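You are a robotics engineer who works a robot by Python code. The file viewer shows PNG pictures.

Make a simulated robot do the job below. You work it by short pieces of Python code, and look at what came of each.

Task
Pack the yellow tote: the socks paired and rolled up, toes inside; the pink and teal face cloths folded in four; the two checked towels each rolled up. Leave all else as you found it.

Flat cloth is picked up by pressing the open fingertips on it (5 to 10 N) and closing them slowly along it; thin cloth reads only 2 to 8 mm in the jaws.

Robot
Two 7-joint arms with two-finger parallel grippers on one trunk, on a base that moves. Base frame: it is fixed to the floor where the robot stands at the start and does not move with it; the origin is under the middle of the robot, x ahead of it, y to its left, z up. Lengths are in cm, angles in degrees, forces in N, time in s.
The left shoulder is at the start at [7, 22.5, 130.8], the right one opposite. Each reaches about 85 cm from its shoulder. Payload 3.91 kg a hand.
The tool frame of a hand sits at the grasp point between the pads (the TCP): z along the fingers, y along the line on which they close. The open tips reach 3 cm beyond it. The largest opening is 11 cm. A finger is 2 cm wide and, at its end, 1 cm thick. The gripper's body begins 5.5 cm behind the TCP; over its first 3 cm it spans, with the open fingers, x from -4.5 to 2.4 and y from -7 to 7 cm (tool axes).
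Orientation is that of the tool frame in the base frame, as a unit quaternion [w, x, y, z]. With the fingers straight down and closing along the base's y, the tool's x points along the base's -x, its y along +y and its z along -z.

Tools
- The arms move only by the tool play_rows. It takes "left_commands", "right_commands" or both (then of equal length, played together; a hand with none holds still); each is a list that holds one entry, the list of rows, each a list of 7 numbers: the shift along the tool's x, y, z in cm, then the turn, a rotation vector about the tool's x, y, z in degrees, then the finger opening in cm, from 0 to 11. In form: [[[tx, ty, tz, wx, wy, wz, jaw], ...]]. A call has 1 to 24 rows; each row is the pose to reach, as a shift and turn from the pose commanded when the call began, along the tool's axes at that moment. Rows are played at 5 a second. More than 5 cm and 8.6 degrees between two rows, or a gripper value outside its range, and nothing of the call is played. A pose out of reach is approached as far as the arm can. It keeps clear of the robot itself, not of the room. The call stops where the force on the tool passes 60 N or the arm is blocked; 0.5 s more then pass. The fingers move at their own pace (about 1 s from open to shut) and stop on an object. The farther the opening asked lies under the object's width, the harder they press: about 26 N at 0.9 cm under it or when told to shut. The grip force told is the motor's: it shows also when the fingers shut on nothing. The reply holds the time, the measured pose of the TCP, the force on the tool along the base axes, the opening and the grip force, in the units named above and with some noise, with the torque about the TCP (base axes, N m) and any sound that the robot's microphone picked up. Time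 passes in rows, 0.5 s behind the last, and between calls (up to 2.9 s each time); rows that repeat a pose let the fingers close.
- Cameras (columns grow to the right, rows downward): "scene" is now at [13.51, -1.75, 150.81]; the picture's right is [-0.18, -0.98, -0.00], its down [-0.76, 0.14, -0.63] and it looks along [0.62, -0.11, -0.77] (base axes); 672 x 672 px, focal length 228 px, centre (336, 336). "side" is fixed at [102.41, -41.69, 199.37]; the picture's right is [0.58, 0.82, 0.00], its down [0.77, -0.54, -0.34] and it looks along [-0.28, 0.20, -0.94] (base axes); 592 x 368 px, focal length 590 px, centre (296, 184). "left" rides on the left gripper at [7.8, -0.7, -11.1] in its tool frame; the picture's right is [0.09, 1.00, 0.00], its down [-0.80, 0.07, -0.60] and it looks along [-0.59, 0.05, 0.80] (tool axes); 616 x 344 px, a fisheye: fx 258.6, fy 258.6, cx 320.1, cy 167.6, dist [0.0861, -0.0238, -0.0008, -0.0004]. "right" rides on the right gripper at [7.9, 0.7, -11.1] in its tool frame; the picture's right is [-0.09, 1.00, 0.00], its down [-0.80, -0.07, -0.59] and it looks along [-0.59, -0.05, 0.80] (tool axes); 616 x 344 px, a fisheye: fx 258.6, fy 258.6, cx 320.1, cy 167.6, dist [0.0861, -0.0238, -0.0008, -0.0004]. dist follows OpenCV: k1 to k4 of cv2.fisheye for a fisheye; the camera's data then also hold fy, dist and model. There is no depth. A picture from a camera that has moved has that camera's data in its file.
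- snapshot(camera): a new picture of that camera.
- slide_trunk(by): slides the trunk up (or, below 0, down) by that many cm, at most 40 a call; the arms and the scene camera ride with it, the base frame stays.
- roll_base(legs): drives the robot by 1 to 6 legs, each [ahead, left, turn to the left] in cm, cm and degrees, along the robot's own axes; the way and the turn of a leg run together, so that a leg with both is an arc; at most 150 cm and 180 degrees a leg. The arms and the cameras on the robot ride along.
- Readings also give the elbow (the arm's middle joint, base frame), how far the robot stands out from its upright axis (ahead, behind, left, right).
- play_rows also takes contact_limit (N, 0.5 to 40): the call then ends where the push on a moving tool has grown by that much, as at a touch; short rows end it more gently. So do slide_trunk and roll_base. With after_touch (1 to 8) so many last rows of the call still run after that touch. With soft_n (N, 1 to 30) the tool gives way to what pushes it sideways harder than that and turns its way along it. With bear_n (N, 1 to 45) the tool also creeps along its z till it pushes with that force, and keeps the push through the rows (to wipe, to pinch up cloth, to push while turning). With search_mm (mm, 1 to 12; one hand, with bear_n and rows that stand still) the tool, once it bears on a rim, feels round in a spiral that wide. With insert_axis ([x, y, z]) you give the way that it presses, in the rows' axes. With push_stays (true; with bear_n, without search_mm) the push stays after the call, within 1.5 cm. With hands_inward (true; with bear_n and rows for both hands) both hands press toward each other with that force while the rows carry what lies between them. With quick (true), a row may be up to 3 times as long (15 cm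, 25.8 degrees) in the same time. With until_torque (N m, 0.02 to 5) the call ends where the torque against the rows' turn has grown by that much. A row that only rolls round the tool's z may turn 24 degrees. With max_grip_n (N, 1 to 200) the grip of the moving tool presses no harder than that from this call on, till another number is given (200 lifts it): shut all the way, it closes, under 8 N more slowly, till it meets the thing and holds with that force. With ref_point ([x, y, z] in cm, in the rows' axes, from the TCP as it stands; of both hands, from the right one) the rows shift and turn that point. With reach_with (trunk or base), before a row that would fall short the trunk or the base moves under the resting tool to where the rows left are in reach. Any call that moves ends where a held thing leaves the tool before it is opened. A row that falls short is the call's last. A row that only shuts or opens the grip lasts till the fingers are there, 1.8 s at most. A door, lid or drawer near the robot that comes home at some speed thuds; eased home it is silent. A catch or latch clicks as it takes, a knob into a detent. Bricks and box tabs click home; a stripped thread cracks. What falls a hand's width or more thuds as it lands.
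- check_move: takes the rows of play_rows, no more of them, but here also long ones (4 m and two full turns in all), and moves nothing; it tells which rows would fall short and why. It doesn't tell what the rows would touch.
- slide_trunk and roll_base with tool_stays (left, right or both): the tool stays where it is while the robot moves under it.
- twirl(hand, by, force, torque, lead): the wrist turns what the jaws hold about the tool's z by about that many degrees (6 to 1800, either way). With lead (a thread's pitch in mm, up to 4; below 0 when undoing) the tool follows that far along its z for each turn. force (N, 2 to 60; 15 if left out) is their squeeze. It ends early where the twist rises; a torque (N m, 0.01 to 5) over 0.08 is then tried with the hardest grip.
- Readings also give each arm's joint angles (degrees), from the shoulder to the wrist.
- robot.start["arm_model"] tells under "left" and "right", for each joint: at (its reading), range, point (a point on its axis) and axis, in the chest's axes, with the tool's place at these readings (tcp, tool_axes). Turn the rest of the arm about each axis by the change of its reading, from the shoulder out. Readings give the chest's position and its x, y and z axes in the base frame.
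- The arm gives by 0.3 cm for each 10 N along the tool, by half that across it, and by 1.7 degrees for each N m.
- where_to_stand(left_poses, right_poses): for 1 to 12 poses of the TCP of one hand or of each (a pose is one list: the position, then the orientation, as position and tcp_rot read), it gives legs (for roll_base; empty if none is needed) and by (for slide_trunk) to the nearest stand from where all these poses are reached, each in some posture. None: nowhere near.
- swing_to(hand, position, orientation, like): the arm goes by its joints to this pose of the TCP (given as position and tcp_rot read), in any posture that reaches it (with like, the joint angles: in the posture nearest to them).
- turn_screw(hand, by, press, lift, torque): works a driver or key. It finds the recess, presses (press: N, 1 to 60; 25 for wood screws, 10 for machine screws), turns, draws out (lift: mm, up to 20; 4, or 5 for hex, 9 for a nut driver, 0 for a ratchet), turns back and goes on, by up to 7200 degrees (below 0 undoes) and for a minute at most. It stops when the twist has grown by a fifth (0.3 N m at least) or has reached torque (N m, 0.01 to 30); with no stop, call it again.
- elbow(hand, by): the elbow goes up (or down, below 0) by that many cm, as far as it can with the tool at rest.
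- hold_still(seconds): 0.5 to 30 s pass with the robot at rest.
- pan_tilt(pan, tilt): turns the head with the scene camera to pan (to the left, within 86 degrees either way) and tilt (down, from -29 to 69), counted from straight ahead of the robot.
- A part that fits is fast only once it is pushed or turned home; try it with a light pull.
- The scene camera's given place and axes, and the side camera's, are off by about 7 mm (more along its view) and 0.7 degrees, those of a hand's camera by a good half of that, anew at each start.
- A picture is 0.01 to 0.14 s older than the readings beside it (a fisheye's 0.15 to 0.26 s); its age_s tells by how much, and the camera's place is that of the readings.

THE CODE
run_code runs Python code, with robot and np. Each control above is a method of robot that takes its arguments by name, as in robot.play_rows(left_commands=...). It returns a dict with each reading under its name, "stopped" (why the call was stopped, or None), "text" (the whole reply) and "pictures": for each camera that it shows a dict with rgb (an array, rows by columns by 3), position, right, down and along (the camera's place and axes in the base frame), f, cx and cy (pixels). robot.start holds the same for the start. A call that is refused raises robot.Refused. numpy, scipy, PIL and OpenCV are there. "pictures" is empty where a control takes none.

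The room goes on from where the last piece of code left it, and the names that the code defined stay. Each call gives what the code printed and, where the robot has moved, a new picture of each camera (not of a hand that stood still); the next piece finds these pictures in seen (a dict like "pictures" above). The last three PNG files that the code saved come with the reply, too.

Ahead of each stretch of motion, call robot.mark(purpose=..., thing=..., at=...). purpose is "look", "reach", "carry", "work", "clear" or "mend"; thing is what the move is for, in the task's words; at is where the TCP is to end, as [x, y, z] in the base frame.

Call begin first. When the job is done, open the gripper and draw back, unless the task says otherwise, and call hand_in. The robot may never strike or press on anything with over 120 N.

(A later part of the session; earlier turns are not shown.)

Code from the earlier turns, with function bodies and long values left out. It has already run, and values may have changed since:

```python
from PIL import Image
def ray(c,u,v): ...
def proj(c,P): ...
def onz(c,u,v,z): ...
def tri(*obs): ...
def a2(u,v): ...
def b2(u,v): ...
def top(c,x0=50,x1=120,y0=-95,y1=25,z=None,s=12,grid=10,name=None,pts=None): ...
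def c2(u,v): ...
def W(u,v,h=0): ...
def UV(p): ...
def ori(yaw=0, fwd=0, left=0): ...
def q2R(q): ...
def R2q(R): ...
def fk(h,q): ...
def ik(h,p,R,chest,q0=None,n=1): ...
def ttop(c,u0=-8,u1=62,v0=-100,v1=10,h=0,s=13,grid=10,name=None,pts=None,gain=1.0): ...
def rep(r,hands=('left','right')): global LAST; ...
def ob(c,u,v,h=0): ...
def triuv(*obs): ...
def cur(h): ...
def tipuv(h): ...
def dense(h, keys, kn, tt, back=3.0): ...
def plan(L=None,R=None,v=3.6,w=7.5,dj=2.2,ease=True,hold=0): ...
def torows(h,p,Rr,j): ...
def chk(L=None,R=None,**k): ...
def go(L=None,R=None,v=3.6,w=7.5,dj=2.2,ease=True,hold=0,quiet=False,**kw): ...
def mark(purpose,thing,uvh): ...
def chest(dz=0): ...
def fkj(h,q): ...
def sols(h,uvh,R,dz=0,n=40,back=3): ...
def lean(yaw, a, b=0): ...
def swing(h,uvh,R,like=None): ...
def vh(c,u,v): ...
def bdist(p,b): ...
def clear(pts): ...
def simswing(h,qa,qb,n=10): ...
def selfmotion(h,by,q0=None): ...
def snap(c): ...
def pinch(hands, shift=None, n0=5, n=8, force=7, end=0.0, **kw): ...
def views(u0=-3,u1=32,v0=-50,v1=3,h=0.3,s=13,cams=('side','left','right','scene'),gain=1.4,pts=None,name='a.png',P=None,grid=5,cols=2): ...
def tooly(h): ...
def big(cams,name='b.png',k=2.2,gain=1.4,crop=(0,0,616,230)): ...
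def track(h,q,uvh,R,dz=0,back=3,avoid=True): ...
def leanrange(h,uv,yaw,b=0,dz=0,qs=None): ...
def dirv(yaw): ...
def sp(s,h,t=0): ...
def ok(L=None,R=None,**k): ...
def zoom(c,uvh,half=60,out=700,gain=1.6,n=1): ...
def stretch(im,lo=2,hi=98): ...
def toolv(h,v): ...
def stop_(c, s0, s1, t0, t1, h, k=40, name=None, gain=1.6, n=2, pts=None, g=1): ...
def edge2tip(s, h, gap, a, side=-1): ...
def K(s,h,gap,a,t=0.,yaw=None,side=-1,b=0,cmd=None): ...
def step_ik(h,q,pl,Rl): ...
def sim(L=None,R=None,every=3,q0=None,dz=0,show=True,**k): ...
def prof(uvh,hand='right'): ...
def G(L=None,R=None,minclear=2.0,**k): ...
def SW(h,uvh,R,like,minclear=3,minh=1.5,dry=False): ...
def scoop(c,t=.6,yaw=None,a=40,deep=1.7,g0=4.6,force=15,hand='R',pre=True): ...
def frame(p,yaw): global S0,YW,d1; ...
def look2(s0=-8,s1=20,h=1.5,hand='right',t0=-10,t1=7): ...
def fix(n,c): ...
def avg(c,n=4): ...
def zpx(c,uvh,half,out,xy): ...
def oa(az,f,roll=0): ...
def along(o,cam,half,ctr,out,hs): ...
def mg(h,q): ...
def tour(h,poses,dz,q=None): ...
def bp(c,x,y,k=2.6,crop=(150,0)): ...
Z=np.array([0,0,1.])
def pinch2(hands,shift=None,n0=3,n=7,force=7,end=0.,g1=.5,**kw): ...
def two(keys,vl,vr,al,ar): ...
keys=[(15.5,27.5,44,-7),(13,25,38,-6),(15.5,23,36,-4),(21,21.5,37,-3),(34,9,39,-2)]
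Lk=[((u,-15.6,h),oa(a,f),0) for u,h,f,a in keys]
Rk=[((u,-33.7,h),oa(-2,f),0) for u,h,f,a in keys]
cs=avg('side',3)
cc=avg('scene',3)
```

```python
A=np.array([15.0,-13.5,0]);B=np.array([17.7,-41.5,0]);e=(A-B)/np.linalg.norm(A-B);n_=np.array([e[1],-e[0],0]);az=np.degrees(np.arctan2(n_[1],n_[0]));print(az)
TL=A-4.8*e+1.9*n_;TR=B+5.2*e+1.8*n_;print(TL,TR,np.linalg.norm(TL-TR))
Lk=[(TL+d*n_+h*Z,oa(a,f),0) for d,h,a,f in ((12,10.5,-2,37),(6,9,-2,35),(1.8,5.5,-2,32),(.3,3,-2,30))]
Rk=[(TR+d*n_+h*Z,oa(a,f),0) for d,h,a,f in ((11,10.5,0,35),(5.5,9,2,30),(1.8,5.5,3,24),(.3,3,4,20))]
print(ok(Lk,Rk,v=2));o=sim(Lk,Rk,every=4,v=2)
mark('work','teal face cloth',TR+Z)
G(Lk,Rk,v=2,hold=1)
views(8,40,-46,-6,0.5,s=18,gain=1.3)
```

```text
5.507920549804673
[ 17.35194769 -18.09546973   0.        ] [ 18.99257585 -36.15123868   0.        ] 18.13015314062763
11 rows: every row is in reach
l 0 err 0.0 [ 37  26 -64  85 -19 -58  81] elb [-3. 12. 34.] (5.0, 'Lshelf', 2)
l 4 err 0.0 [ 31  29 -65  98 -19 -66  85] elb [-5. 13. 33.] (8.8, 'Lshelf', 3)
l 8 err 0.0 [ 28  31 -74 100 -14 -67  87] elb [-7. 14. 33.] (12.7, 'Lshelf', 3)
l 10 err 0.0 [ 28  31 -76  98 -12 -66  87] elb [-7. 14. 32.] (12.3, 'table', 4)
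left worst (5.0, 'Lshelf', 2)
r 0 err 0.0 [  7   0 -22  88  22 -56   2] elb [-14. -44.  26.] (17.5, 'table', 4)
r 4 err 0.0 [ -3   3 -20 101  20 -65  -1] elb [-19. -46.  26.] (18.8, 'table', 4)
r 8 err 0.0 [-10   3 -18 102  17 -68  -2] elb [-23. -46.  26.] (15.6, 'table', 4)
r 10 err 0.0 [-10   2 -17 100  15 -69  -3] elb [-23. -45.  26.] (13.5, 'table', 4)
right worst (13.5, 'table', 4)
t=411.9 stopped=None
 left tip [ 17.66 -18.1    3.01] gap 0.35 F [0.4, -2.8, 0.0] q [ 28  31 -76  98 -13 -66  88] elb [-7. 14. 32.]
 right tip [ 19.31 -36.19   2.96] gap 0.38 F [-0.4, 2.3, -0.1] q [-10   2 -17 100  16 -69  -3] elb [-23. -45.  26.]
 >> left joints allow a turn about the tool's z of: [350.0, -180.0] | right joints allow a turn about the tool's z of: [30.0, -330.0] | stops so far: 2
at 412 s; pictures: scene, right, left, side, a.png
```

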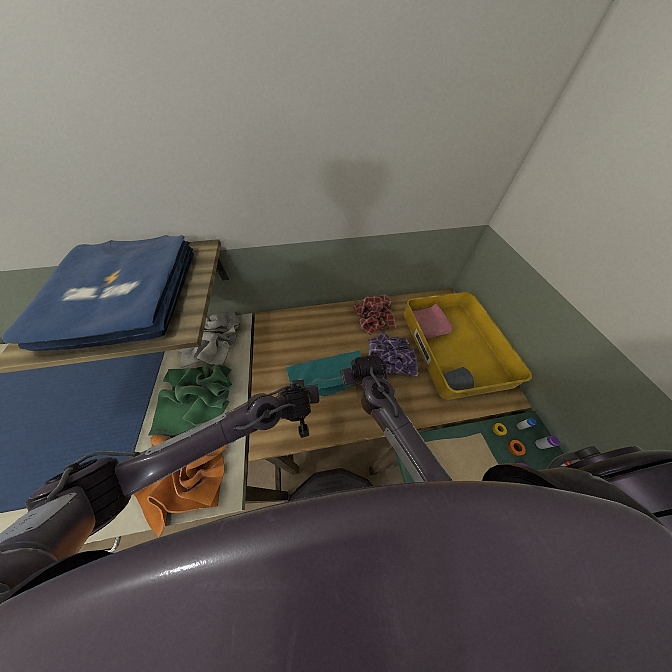

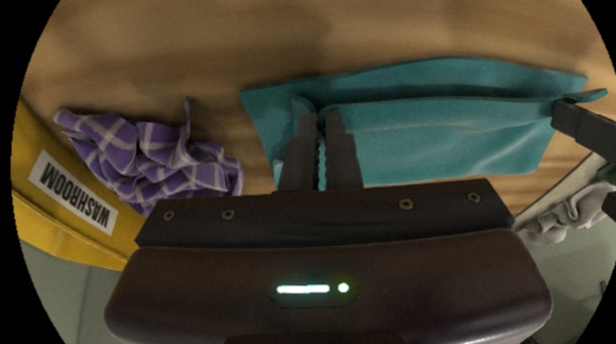

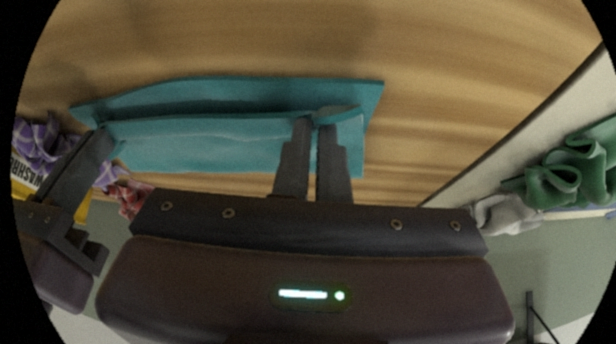

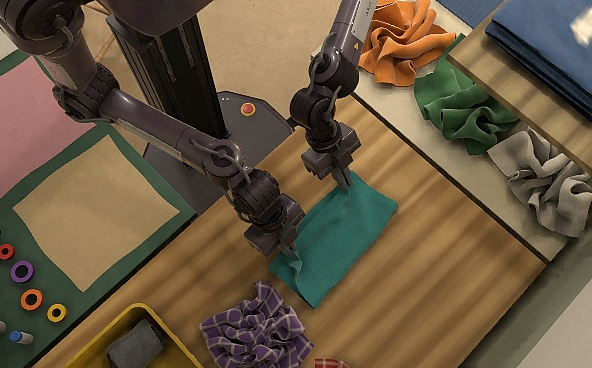

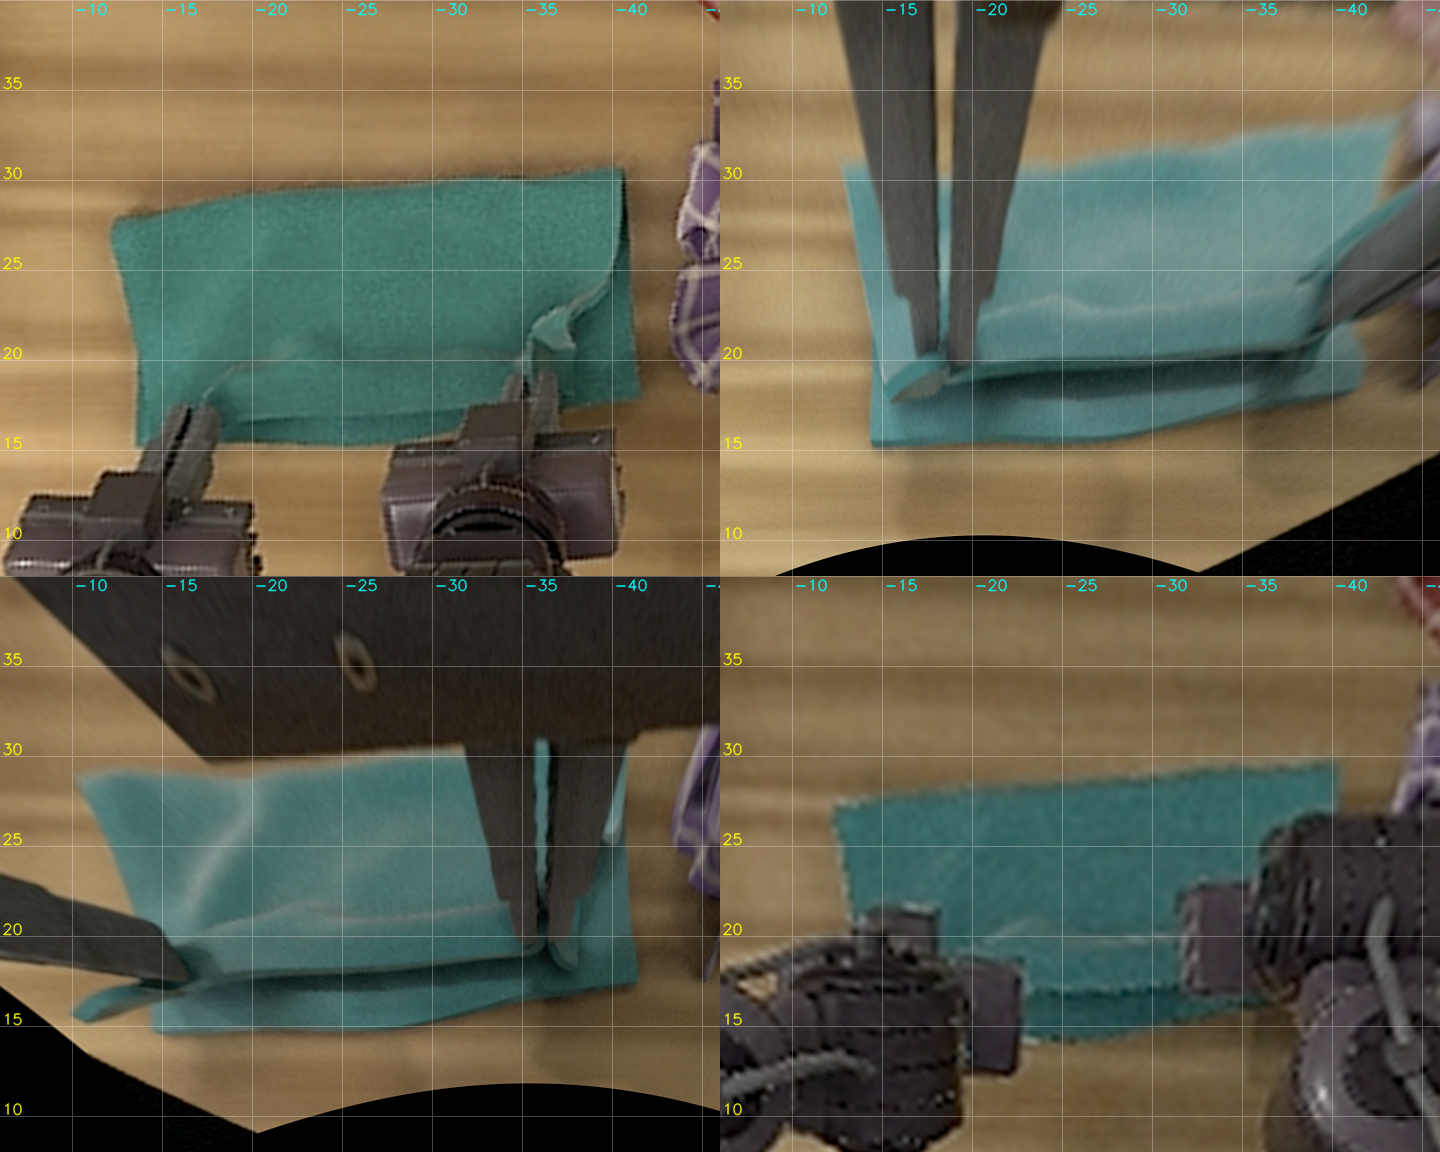

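```python
TL2=TL-.5*e-.7*n_;TR2=TR-.5*e-.7*n_
G([(TL2+1.45*Z,oa(-2,28),0)],[(TR2+1.15*Z,oa(4,17),0)],v=1.2,quiet=True)
mark('clear','teal face cloth',TR+7*Z)
G([(TL2+1.5*Z+1.3*e,None,3.2)],[(TR2+1.2*Z-1.6*e,None,3.8)],dj=1.0,ease=False,hold=1,quiet=True)
G([(TL2+4*Z+1.6*e-1.2*n_,None,3.4),(TL2+8*Z+7*e-2*n_,None,3.6)],[(TR2+4*Z-1.8*e-.6*n_,None,4),(TR2+8*Z-1*e+1*n_,oa(az,14),5)],v=3)
views(8,40,-46,-6,0.5,s=18,gain=1.3)
```

```text
t=416.7 stopped=None
 left tip [ 14.03 -11.86   7.99] gap 3.48 F [-0.4, -2.9, 0.3] q [ 17  44 -61 116 -26 -68  92] elb [-12.  20.  34.]
 right tip [ 19.42 -37.58   8.  ] gap 4.90 F [0.1, 0.5, -0.6] q [ -6   3 -15 106  14 -85  -3] elb [-21. -46.  26.]
 >> left joints allow a turn about the tool's z of: [350.0, -200.0] | right joints allow a turn about the tool's z of: [130.0, -290.0] | stops so far: 2
at 417 s; pictures: scene, right, left, side, a.png
```

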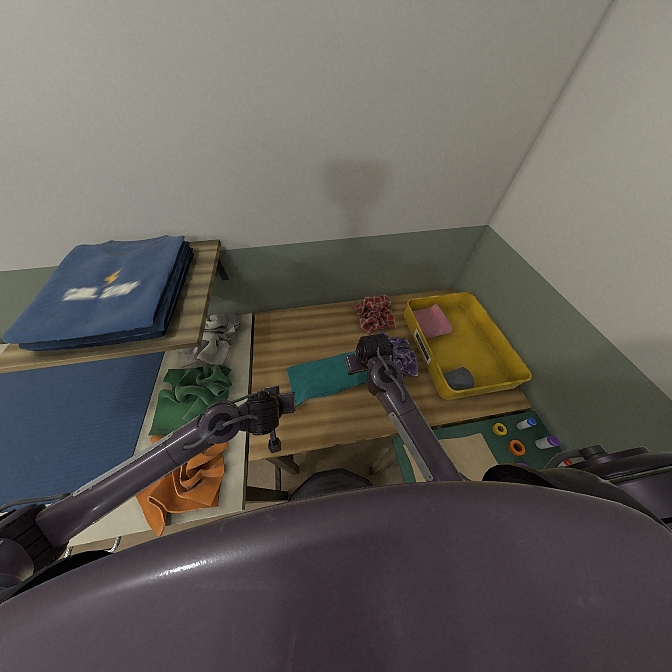

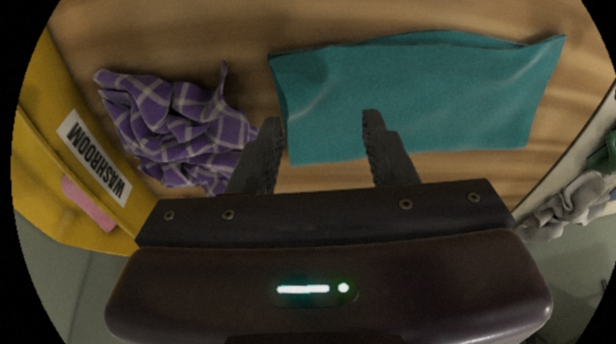

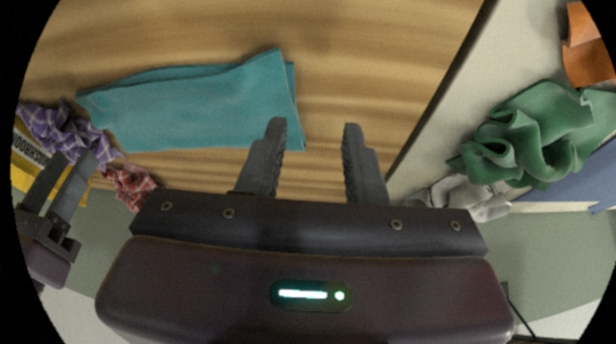

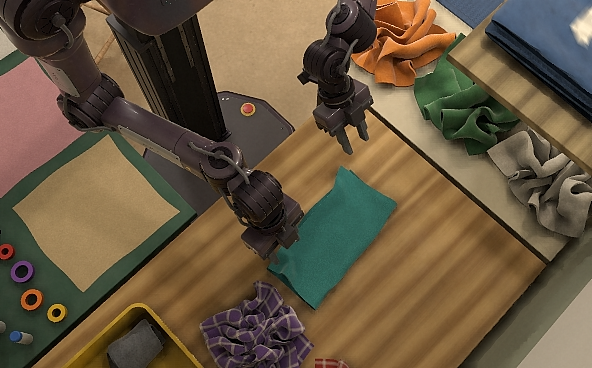

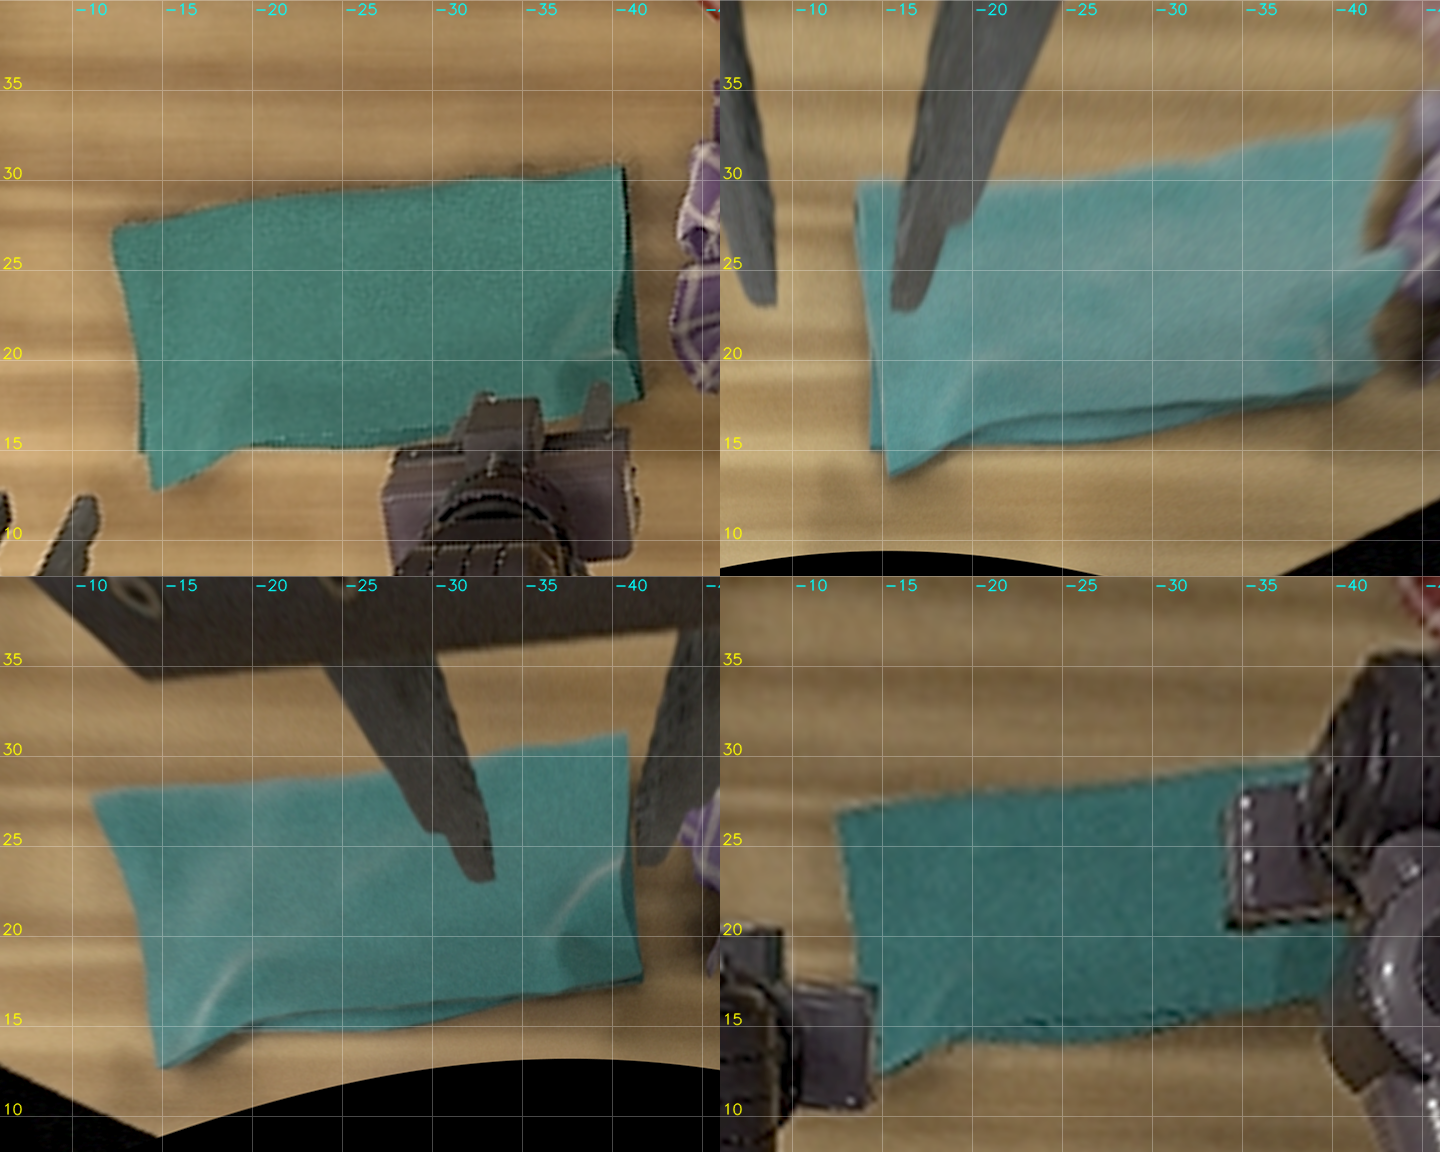

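```python
C=np.array([22.1,-27.0,0]);azp=6.0
Rk=[(C-3.5*e+5*Z,oa(azp,7),5.6),(C+1.4*Z,oa(azp,3),5.6)]
print(ok(None,Rk));o=sim(None,Rk,every=4)
mark('reach','teal face cloth',C+Z)
G(R=Rk,v=3.2,quiet=True)
pinch2(['right'],n0=3,n=9,force=8)
Rk=[(C+8*Z,ori(azp,6),0),((23.5,-30,17.5),ori(-8,18),0)]
print(ok(None,Rk));o=sim(None,Rk,every=2,v=2.6)
a=stretch(zoom('right',C+Z,130,out=750,n=1),1,99);b=zoom('side',C+Z,90,out=750,gain=1.3)
Image.fromarray(np.hstack([a,b])).save('a.png')
```

```text
5 rows: every row is in reach
r 0 err 0.0 [ -2   2 -17 101  14 -86  -2] elb [-19. -45.  26.] (18.8, 'table', 4)
r 4 err 0.3 [ 12  -5 -24  75   8 -84  11] elb [-12. -41.  27.] (12.8, 'table', 4)
right worst (12.8, 'table', 4)
t=421.9 stopped=None
 right tip [ 22.16 -26.77   0.61] gap 1.10 F [-0.8, -0.5, 9.4] q [ 11  -6 -25  73  15 -83   5] elb [-12. -41.  27.]
 >> right joints allow a turn about the tool's z of: [20.0, -330.0] | stops so far: 2
6 rows: every row is in reach
r 0 err 0.0 [ 12  -6 -25  75  15 -85   4] elb [-12. -41.  27.] (13.4, 'table', 4)
r 2 err 0.0 [ 11  -3 -28  85  17 -91   6] elb [-12. -42.  27.] (18.4, 'table', 4)
r 4 err 0.0 [ 11   1 -31  94  20 -96   9] elb [-12. -44.  27.] (20.9, 'table', 1)
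r 6 err 0.0 [ 12   6 -33 103  24 -97  16] elb [-12. -47.  27.] (19.5, 'Rshelf', 0)
r 7 err 0.0 [ 12   7 -34 105  25 -97  18] elb [-12. -47.  27.] (19.1, 'Rshelf', 0)
right worst (13.4, 'table', 4)
at 422 s; pictures: scene, right, side, a.png
```

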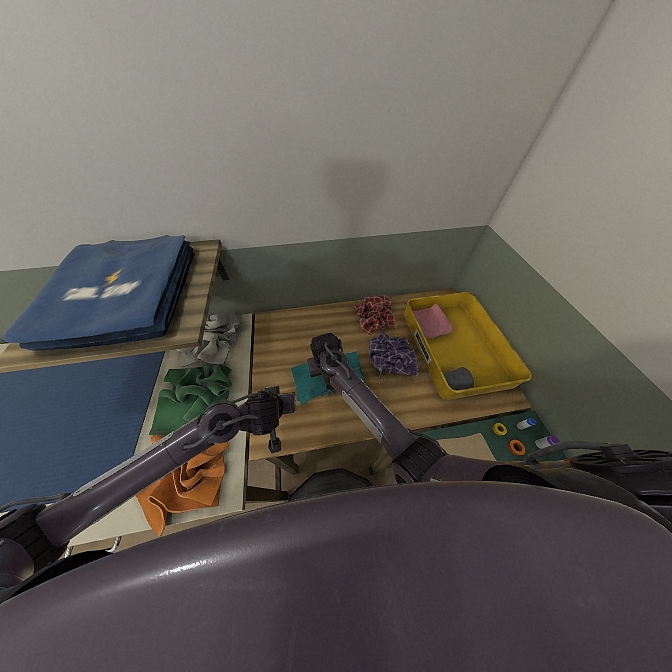

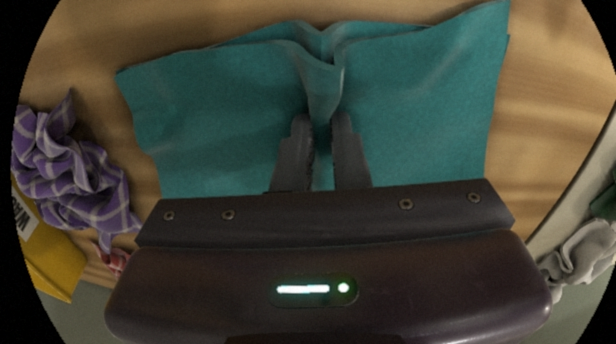

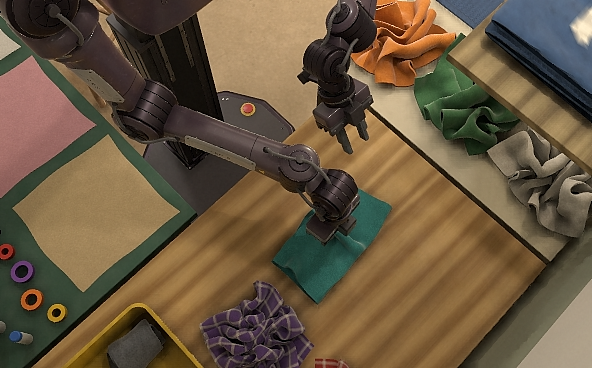

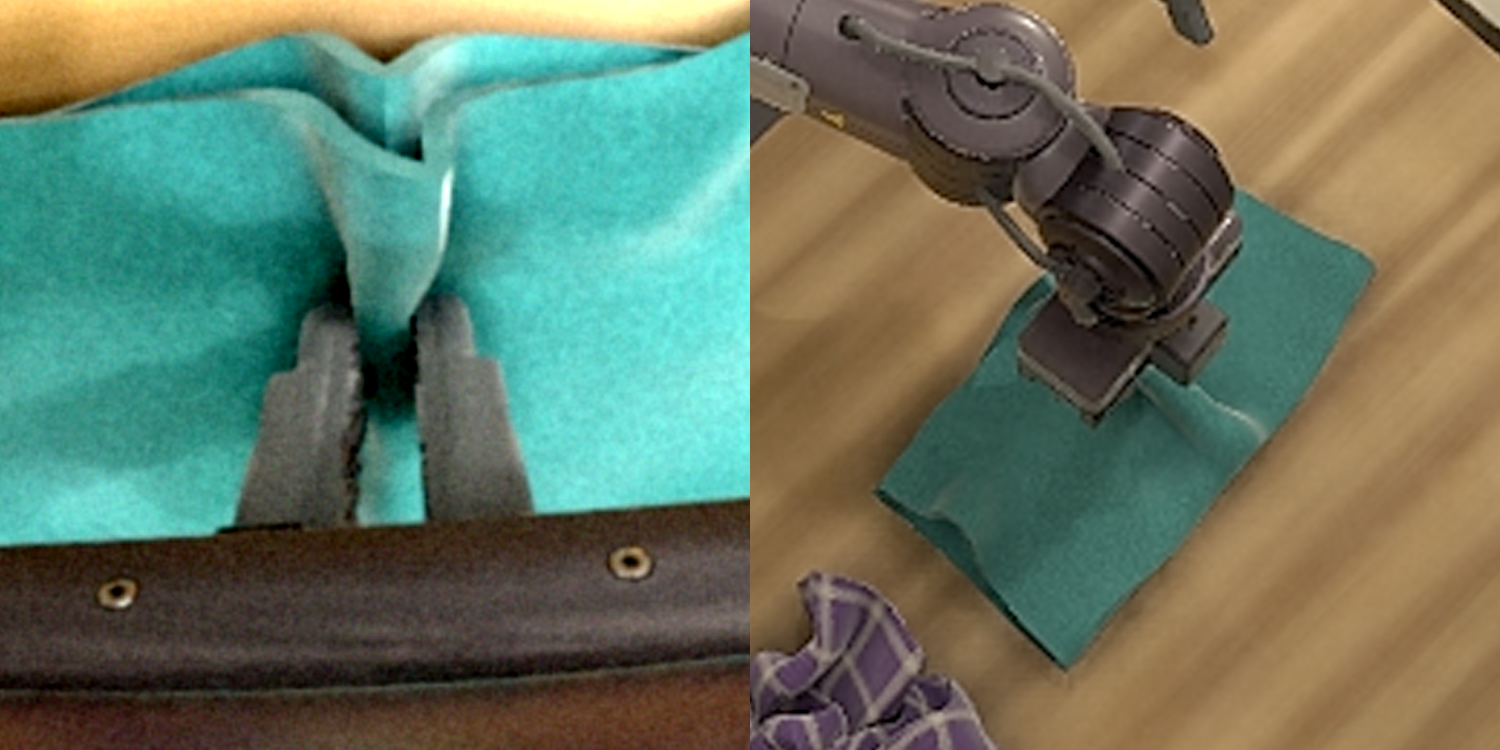

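```python
mark('carry','teal face cloth',(19,-72,2.4))
Rk=[(C+8*Z,ori(azp,6),0),((24,-30,18.5),ori(-12,18),0)]
G(R=Rk,v=2.6,hold=1)
a=stretch(zoom('scene',(24,-29,10),60,out=600,n=2),1,99);b=zoom('side',(25,-29,10),70,out=600,gain=1.3);c=stretch(zoom('left',(25,-29,8),100,out=600,n=2),1,99)
Image.fromarray(np.hstack([a,b,c])).save('a.png')
Rk=[((28,-42,23),ori(-40,32,2),0),((30,-58,23.5),ori(-70,42,-4),0),((31,-71,22),ori(-88,48,-3),0),((31,-72.3,17),ori(-90,50),0)]
print(ok(None,Rk));o=sim(None,Rk,every=2)
```

```text
t=424.5 stopped=None
 right tip [ 23.92 -30.32  17.99] gap 1.04 F [-0.2, -0.2, -3.1] q [ 13   8 -34 106  26 -98  21] elb [-11. -48.  27.]
 >> right joints allow a turn about the tool's z of: [180.0, -10.0] | stops so far: 2
15 rows: every row is in reach
r 0 err 0.0 [ 12   8 -31 107  27 -97  21] elb [-12. -48.  27.] (19.0, 'Rshelf', 0)
r 2 err 0.0 [  9   7 -22 112  31 -93  21] elb [-13. -48.  27.] (18.7, 'Rshelf', 0)
r 4 err 0.0 [  5   0  -9 115  34 -86  17] elb [-15. -45.  26.] (20.3, 'Rshelf', 0)
r 6 err 0.1 [  5  -3  18 114 -39 -79  77] elb [-15. -44.  26.] (20.4, 'table', 1)
r 8 err 0.0 [  7  -4  29 111 -39 -74  80] elb [-14. -44.  26.] (20.5, 'table', 1)
r 10 err 0.0 [ 16  -5  45 103 -49 -70  82] elb [-10. -44.  27.] (21.4, 'table', 1)
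r 12 err 0.0 [ 23  -2  58  92 -52 -66  83] elb [ -7. -46.  29.] (16.8, 'Rwall', 3)
r 14 err 0.0 [ 22   0  61  83 -52 -58  80] elb [ -8. -47.  29.] (14.7, 'Rwall', 3)
right worst (14.7, 'Rwall', 3)
at 426 s; pictures: scene, right, side, a.png
```

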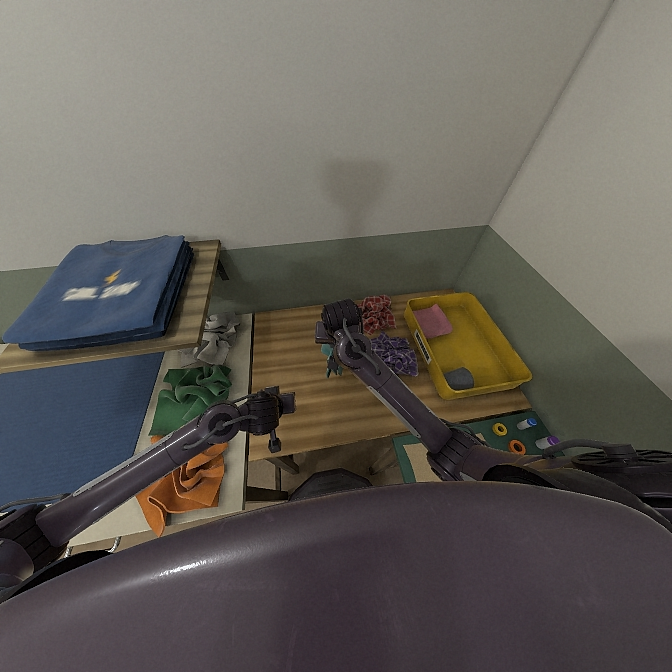

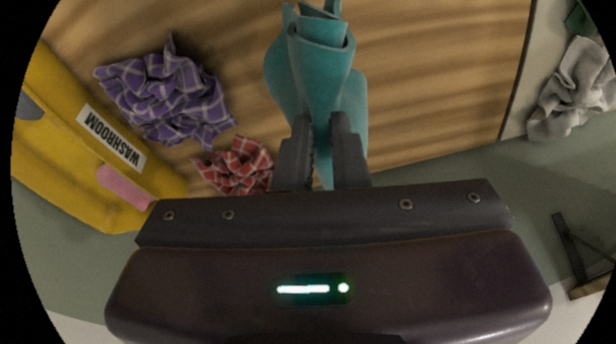

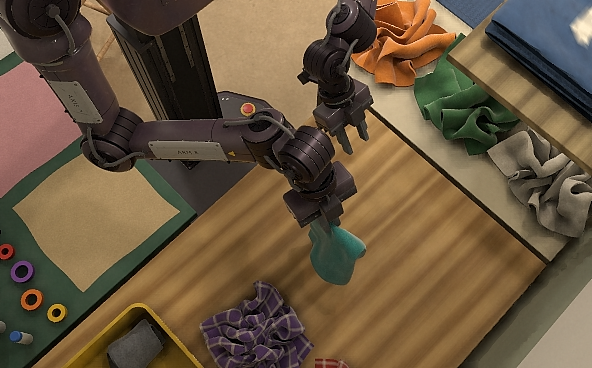

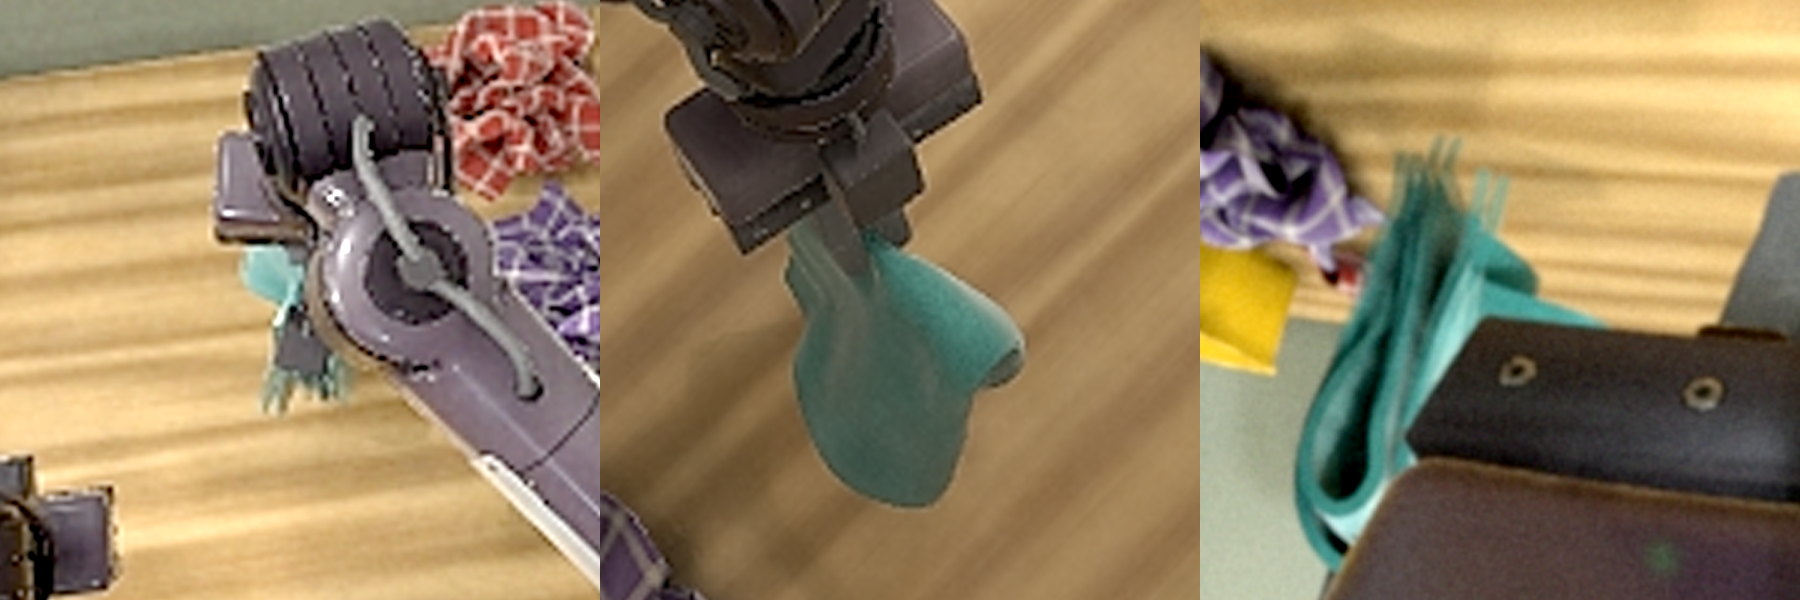

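```python
G(R=Rk,v=3.4,hold=2)
a=stretch(zoom('scene',(32,-72,8),60,out=750,n=3),1,99)
Image.fromarray(a).save('a.png')
big(['right'],name='b.png',k=2.2,crop=(0,0,616,344))
```

```text
t=431.7 stopped=None
 right tip [ 30.84 -72.29  16.98] gap 0.81 F [-1.0, -0.6, -0.8] q [ 27  -5  68  86 -48 -63  69] elb [ -6. -44.  29.]
 >> right joints allow a turn about the tool's z of: [280.0, -340.0] | stops so far: 2
at 432 s; pictures: scene, right, side, a.png, b.png
```

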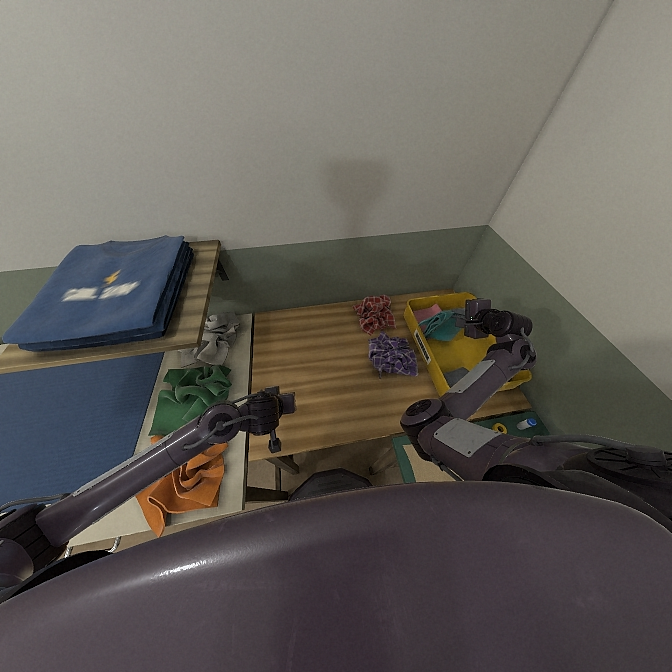

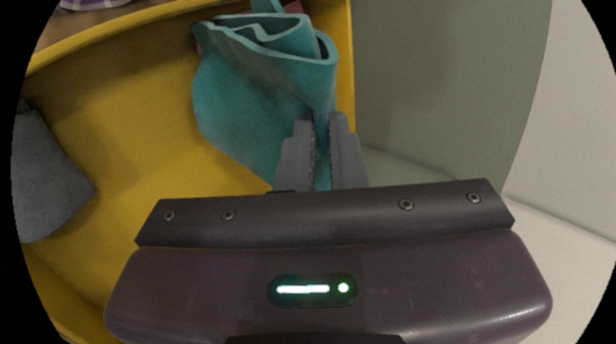

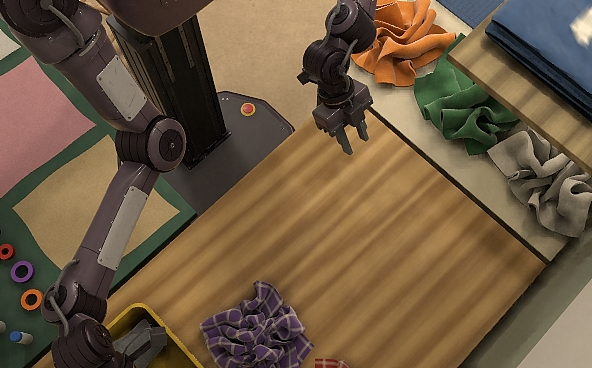

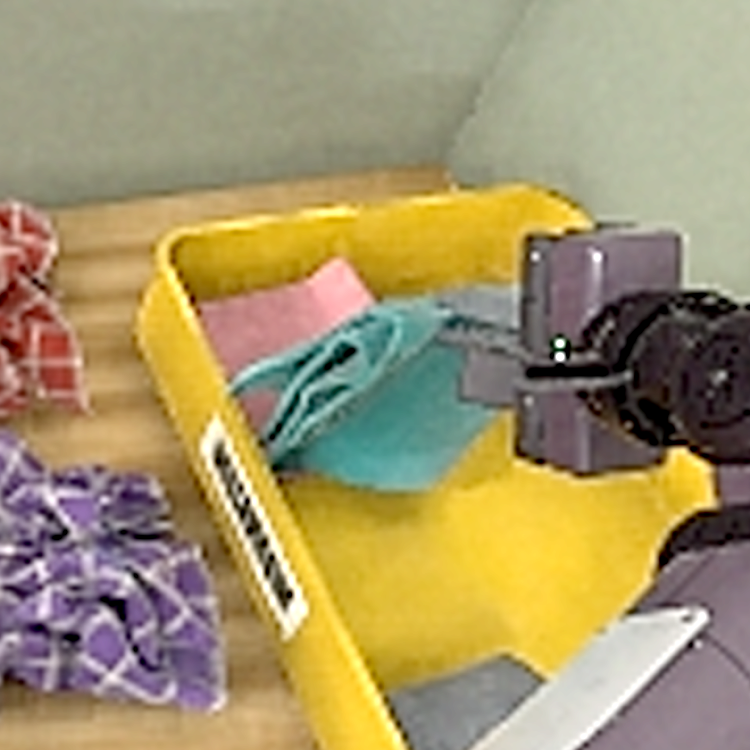

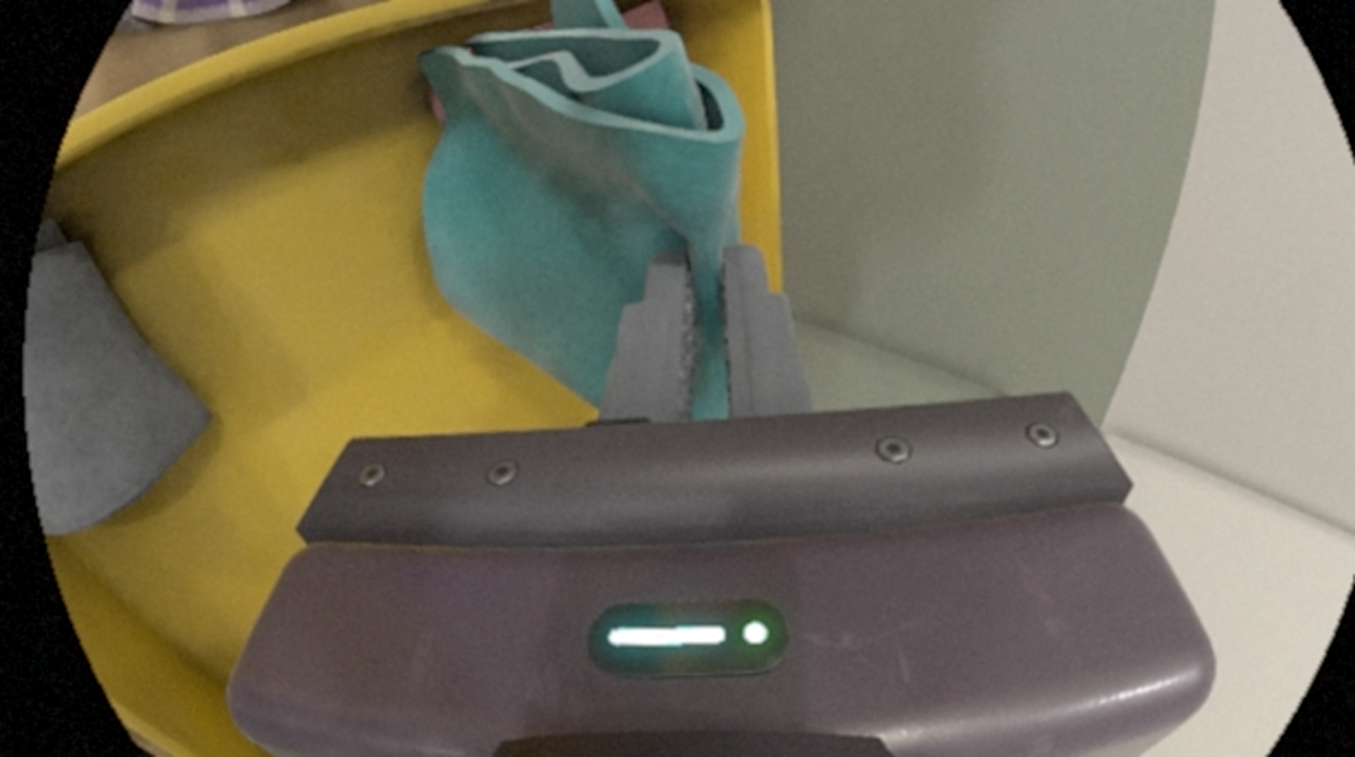

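```python
Rk=[((29.3,-72.8,13.8),ori(-91,48,-2),0),((24.5,-72.8,8.8),ori(-92,38,-3),0),((20.6,-72.8,4.4),ori(-93,27,-3),0),((19.3,-72.8,2.7),ori(-93,23,-3),0)]
print(ok(None,Rk,v=1.8));o=sim(None,Rk,every=3,v=1.8)
G(R=Rk,v=1.8,hold=1,minclear=2)
views(6,48,-90,-60,2.0,s=22,cams=('scene','right'),P={'scene':avg('scene',6),'right':avg('right',2)},gain=1.3)
big(['right'],name='b.png',k=2.2,crop=(0,0,616,260))
```

```text
11 rows: every row is in reach
r 0 err 0.0 [ 26  -4  67  84 -47 -62  68] elb [ -6. -44.  29.] (14.2, 'tote', 4)
r 3 err 0.0 [ 20  -4  64  84 -41 -60  66] elb [ -9. -44.  28.] (10.8, 'tote', 4)
r 6 err 0.0 [ 14  -4  60  85 -35 -64  66] elb [-11. -45.  27.] (8.5, 'tote', 4)
r 9 err 0.0 [  9   0  53  82 -28 -68  66] elb [-14. -46.  27.] (5.8, 'tote', 4)
r 10 err 0.0 [  9   0  52  81 -27 -68  67] elb [-14. -47.  27.] (5.3, 'tote', 4)
right worst (5.3, 'tote', 4)
t=434.5 stopped=None
 right tip [ 19.24 -72.81   2.68] gap 0.78 F [0.3, 0.3, 0.6] q [  9  -1  53  82 -27 -68  66] elb [-14. -46.  26.]
 >> right joints allow a turn about the tool's z of: [270.0, -350.0] | stops so far: 2
at 435 s; pictures: scene, right, side, a.png, b.png
```

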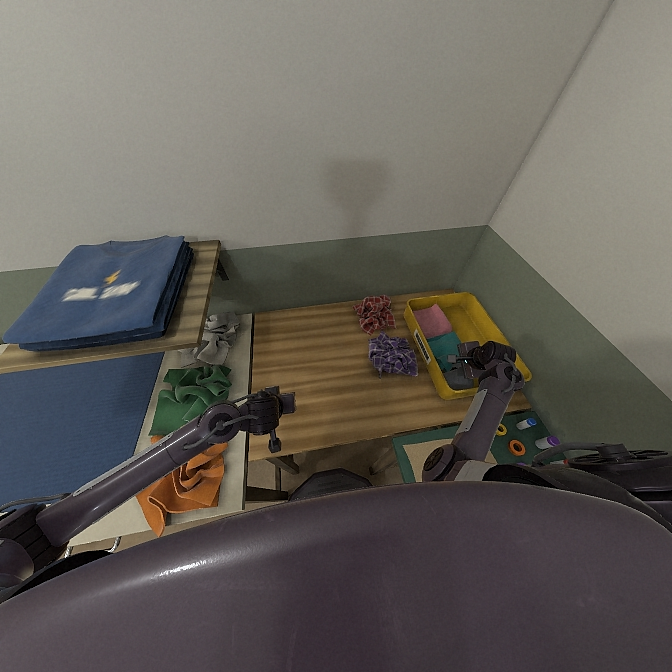

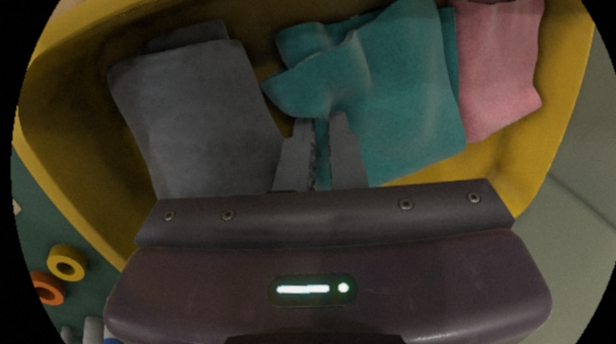

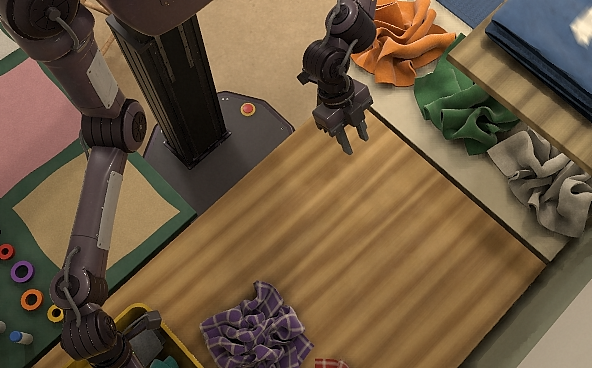

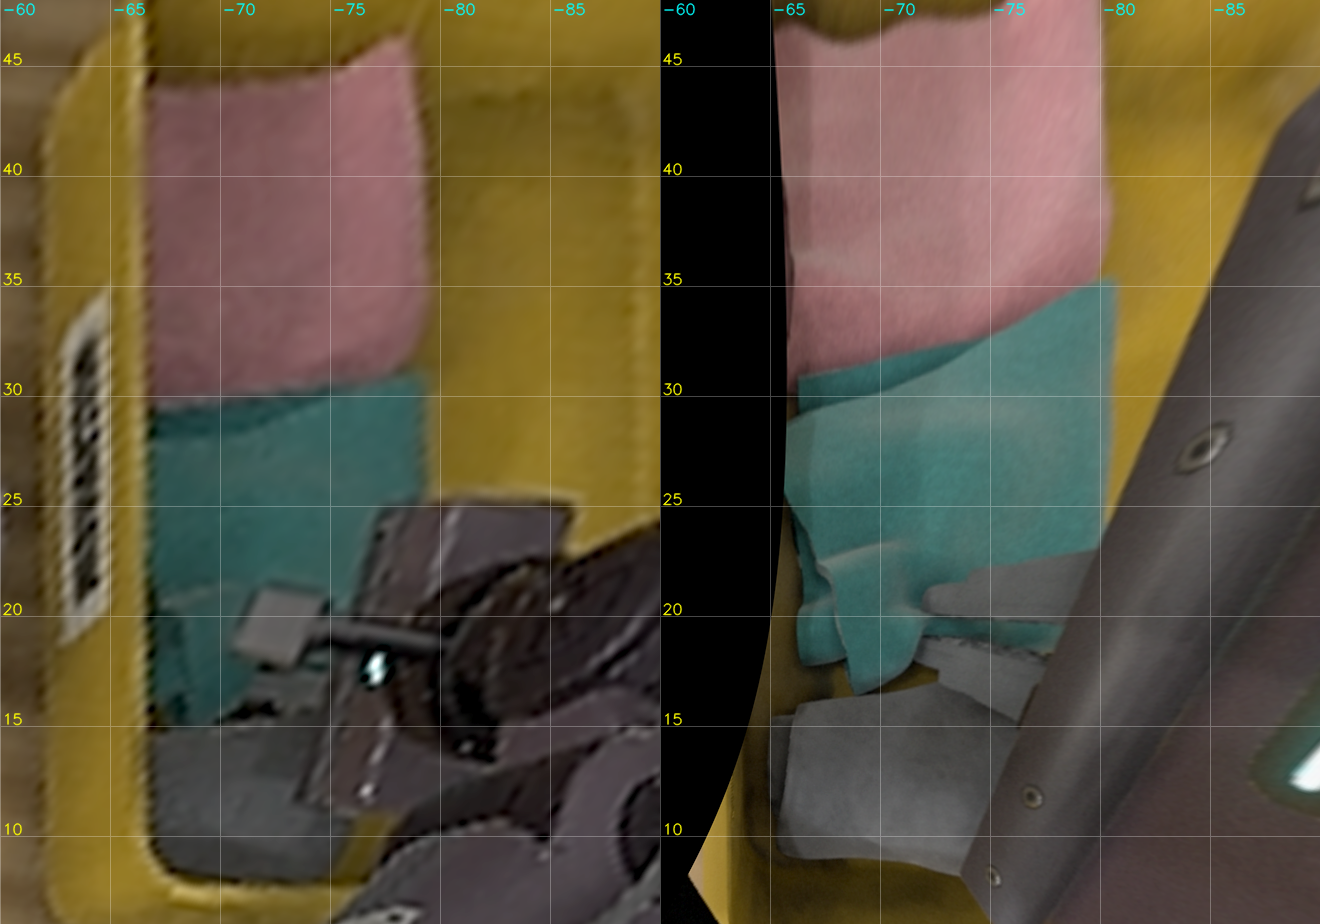

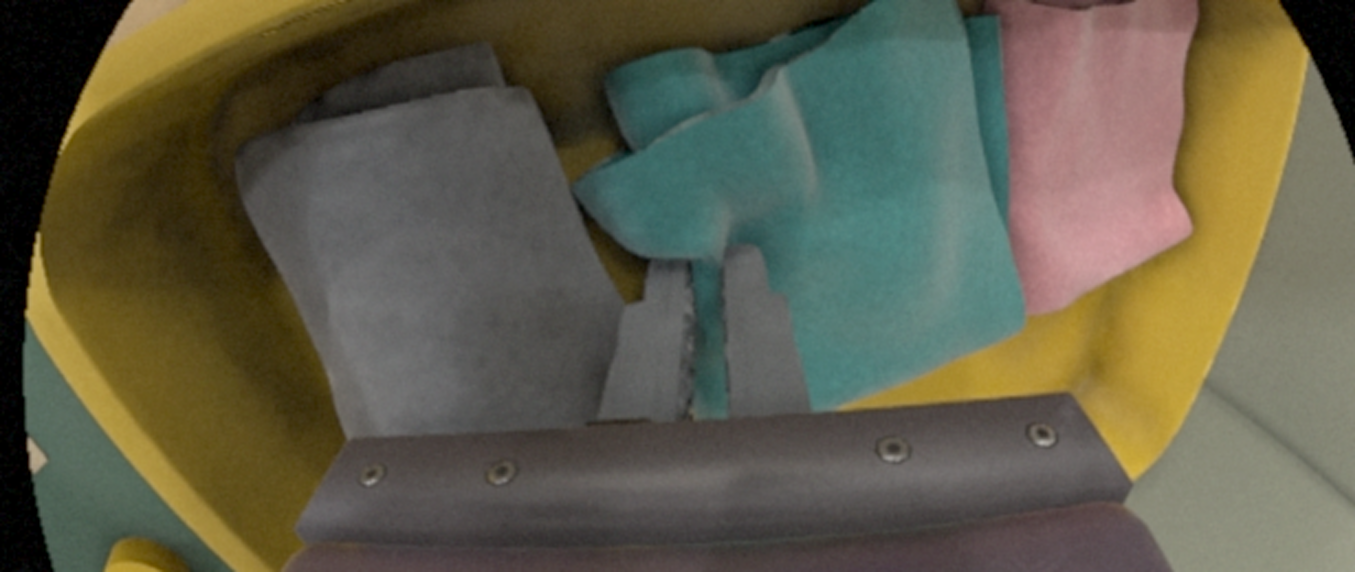

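```python
mark('clear','teal face cloth',(24,-73,13))
y=toolv('right',[0,1,0]);z=toolv('right',[0,0,1]);p=tipuv('right')
G(R=[(p+.6*y,None,2.8)],dj=1.5,hold=1,minclear=2,quiet=True)
G(R=[(p+.6*y-1.5*z+[.3,0,2],None,2.8),((21,-73.5,9),ori(-85,20),2.8),((23,-73.5,14),ori(-70,20),3.0)],v=3,minclear=2)
views(6,48,-90,-60,2.0,s=22,cams=('scene','right'),P={'scene':avg('scene',6),'right':avg('right',2)},gain=1.3)
big(['right'],name='b.png',k=2.2,crop=(0,0,616,260))
```

```text
t=437.2 stopped=None
 right tip [ 23.02 -73.46  14.1 ] gap 2.78 F [-0.2, -0.8, -1.0] q [ 22   2  56  87 -40 -90  54] elb [ -8. -48.  29.]
 >> right joints allow a turn about the tool's z of: [220.0, -270.0] | stops so far: 2
at 437 s; pictures: scene, right, side, a.png, b.png
```

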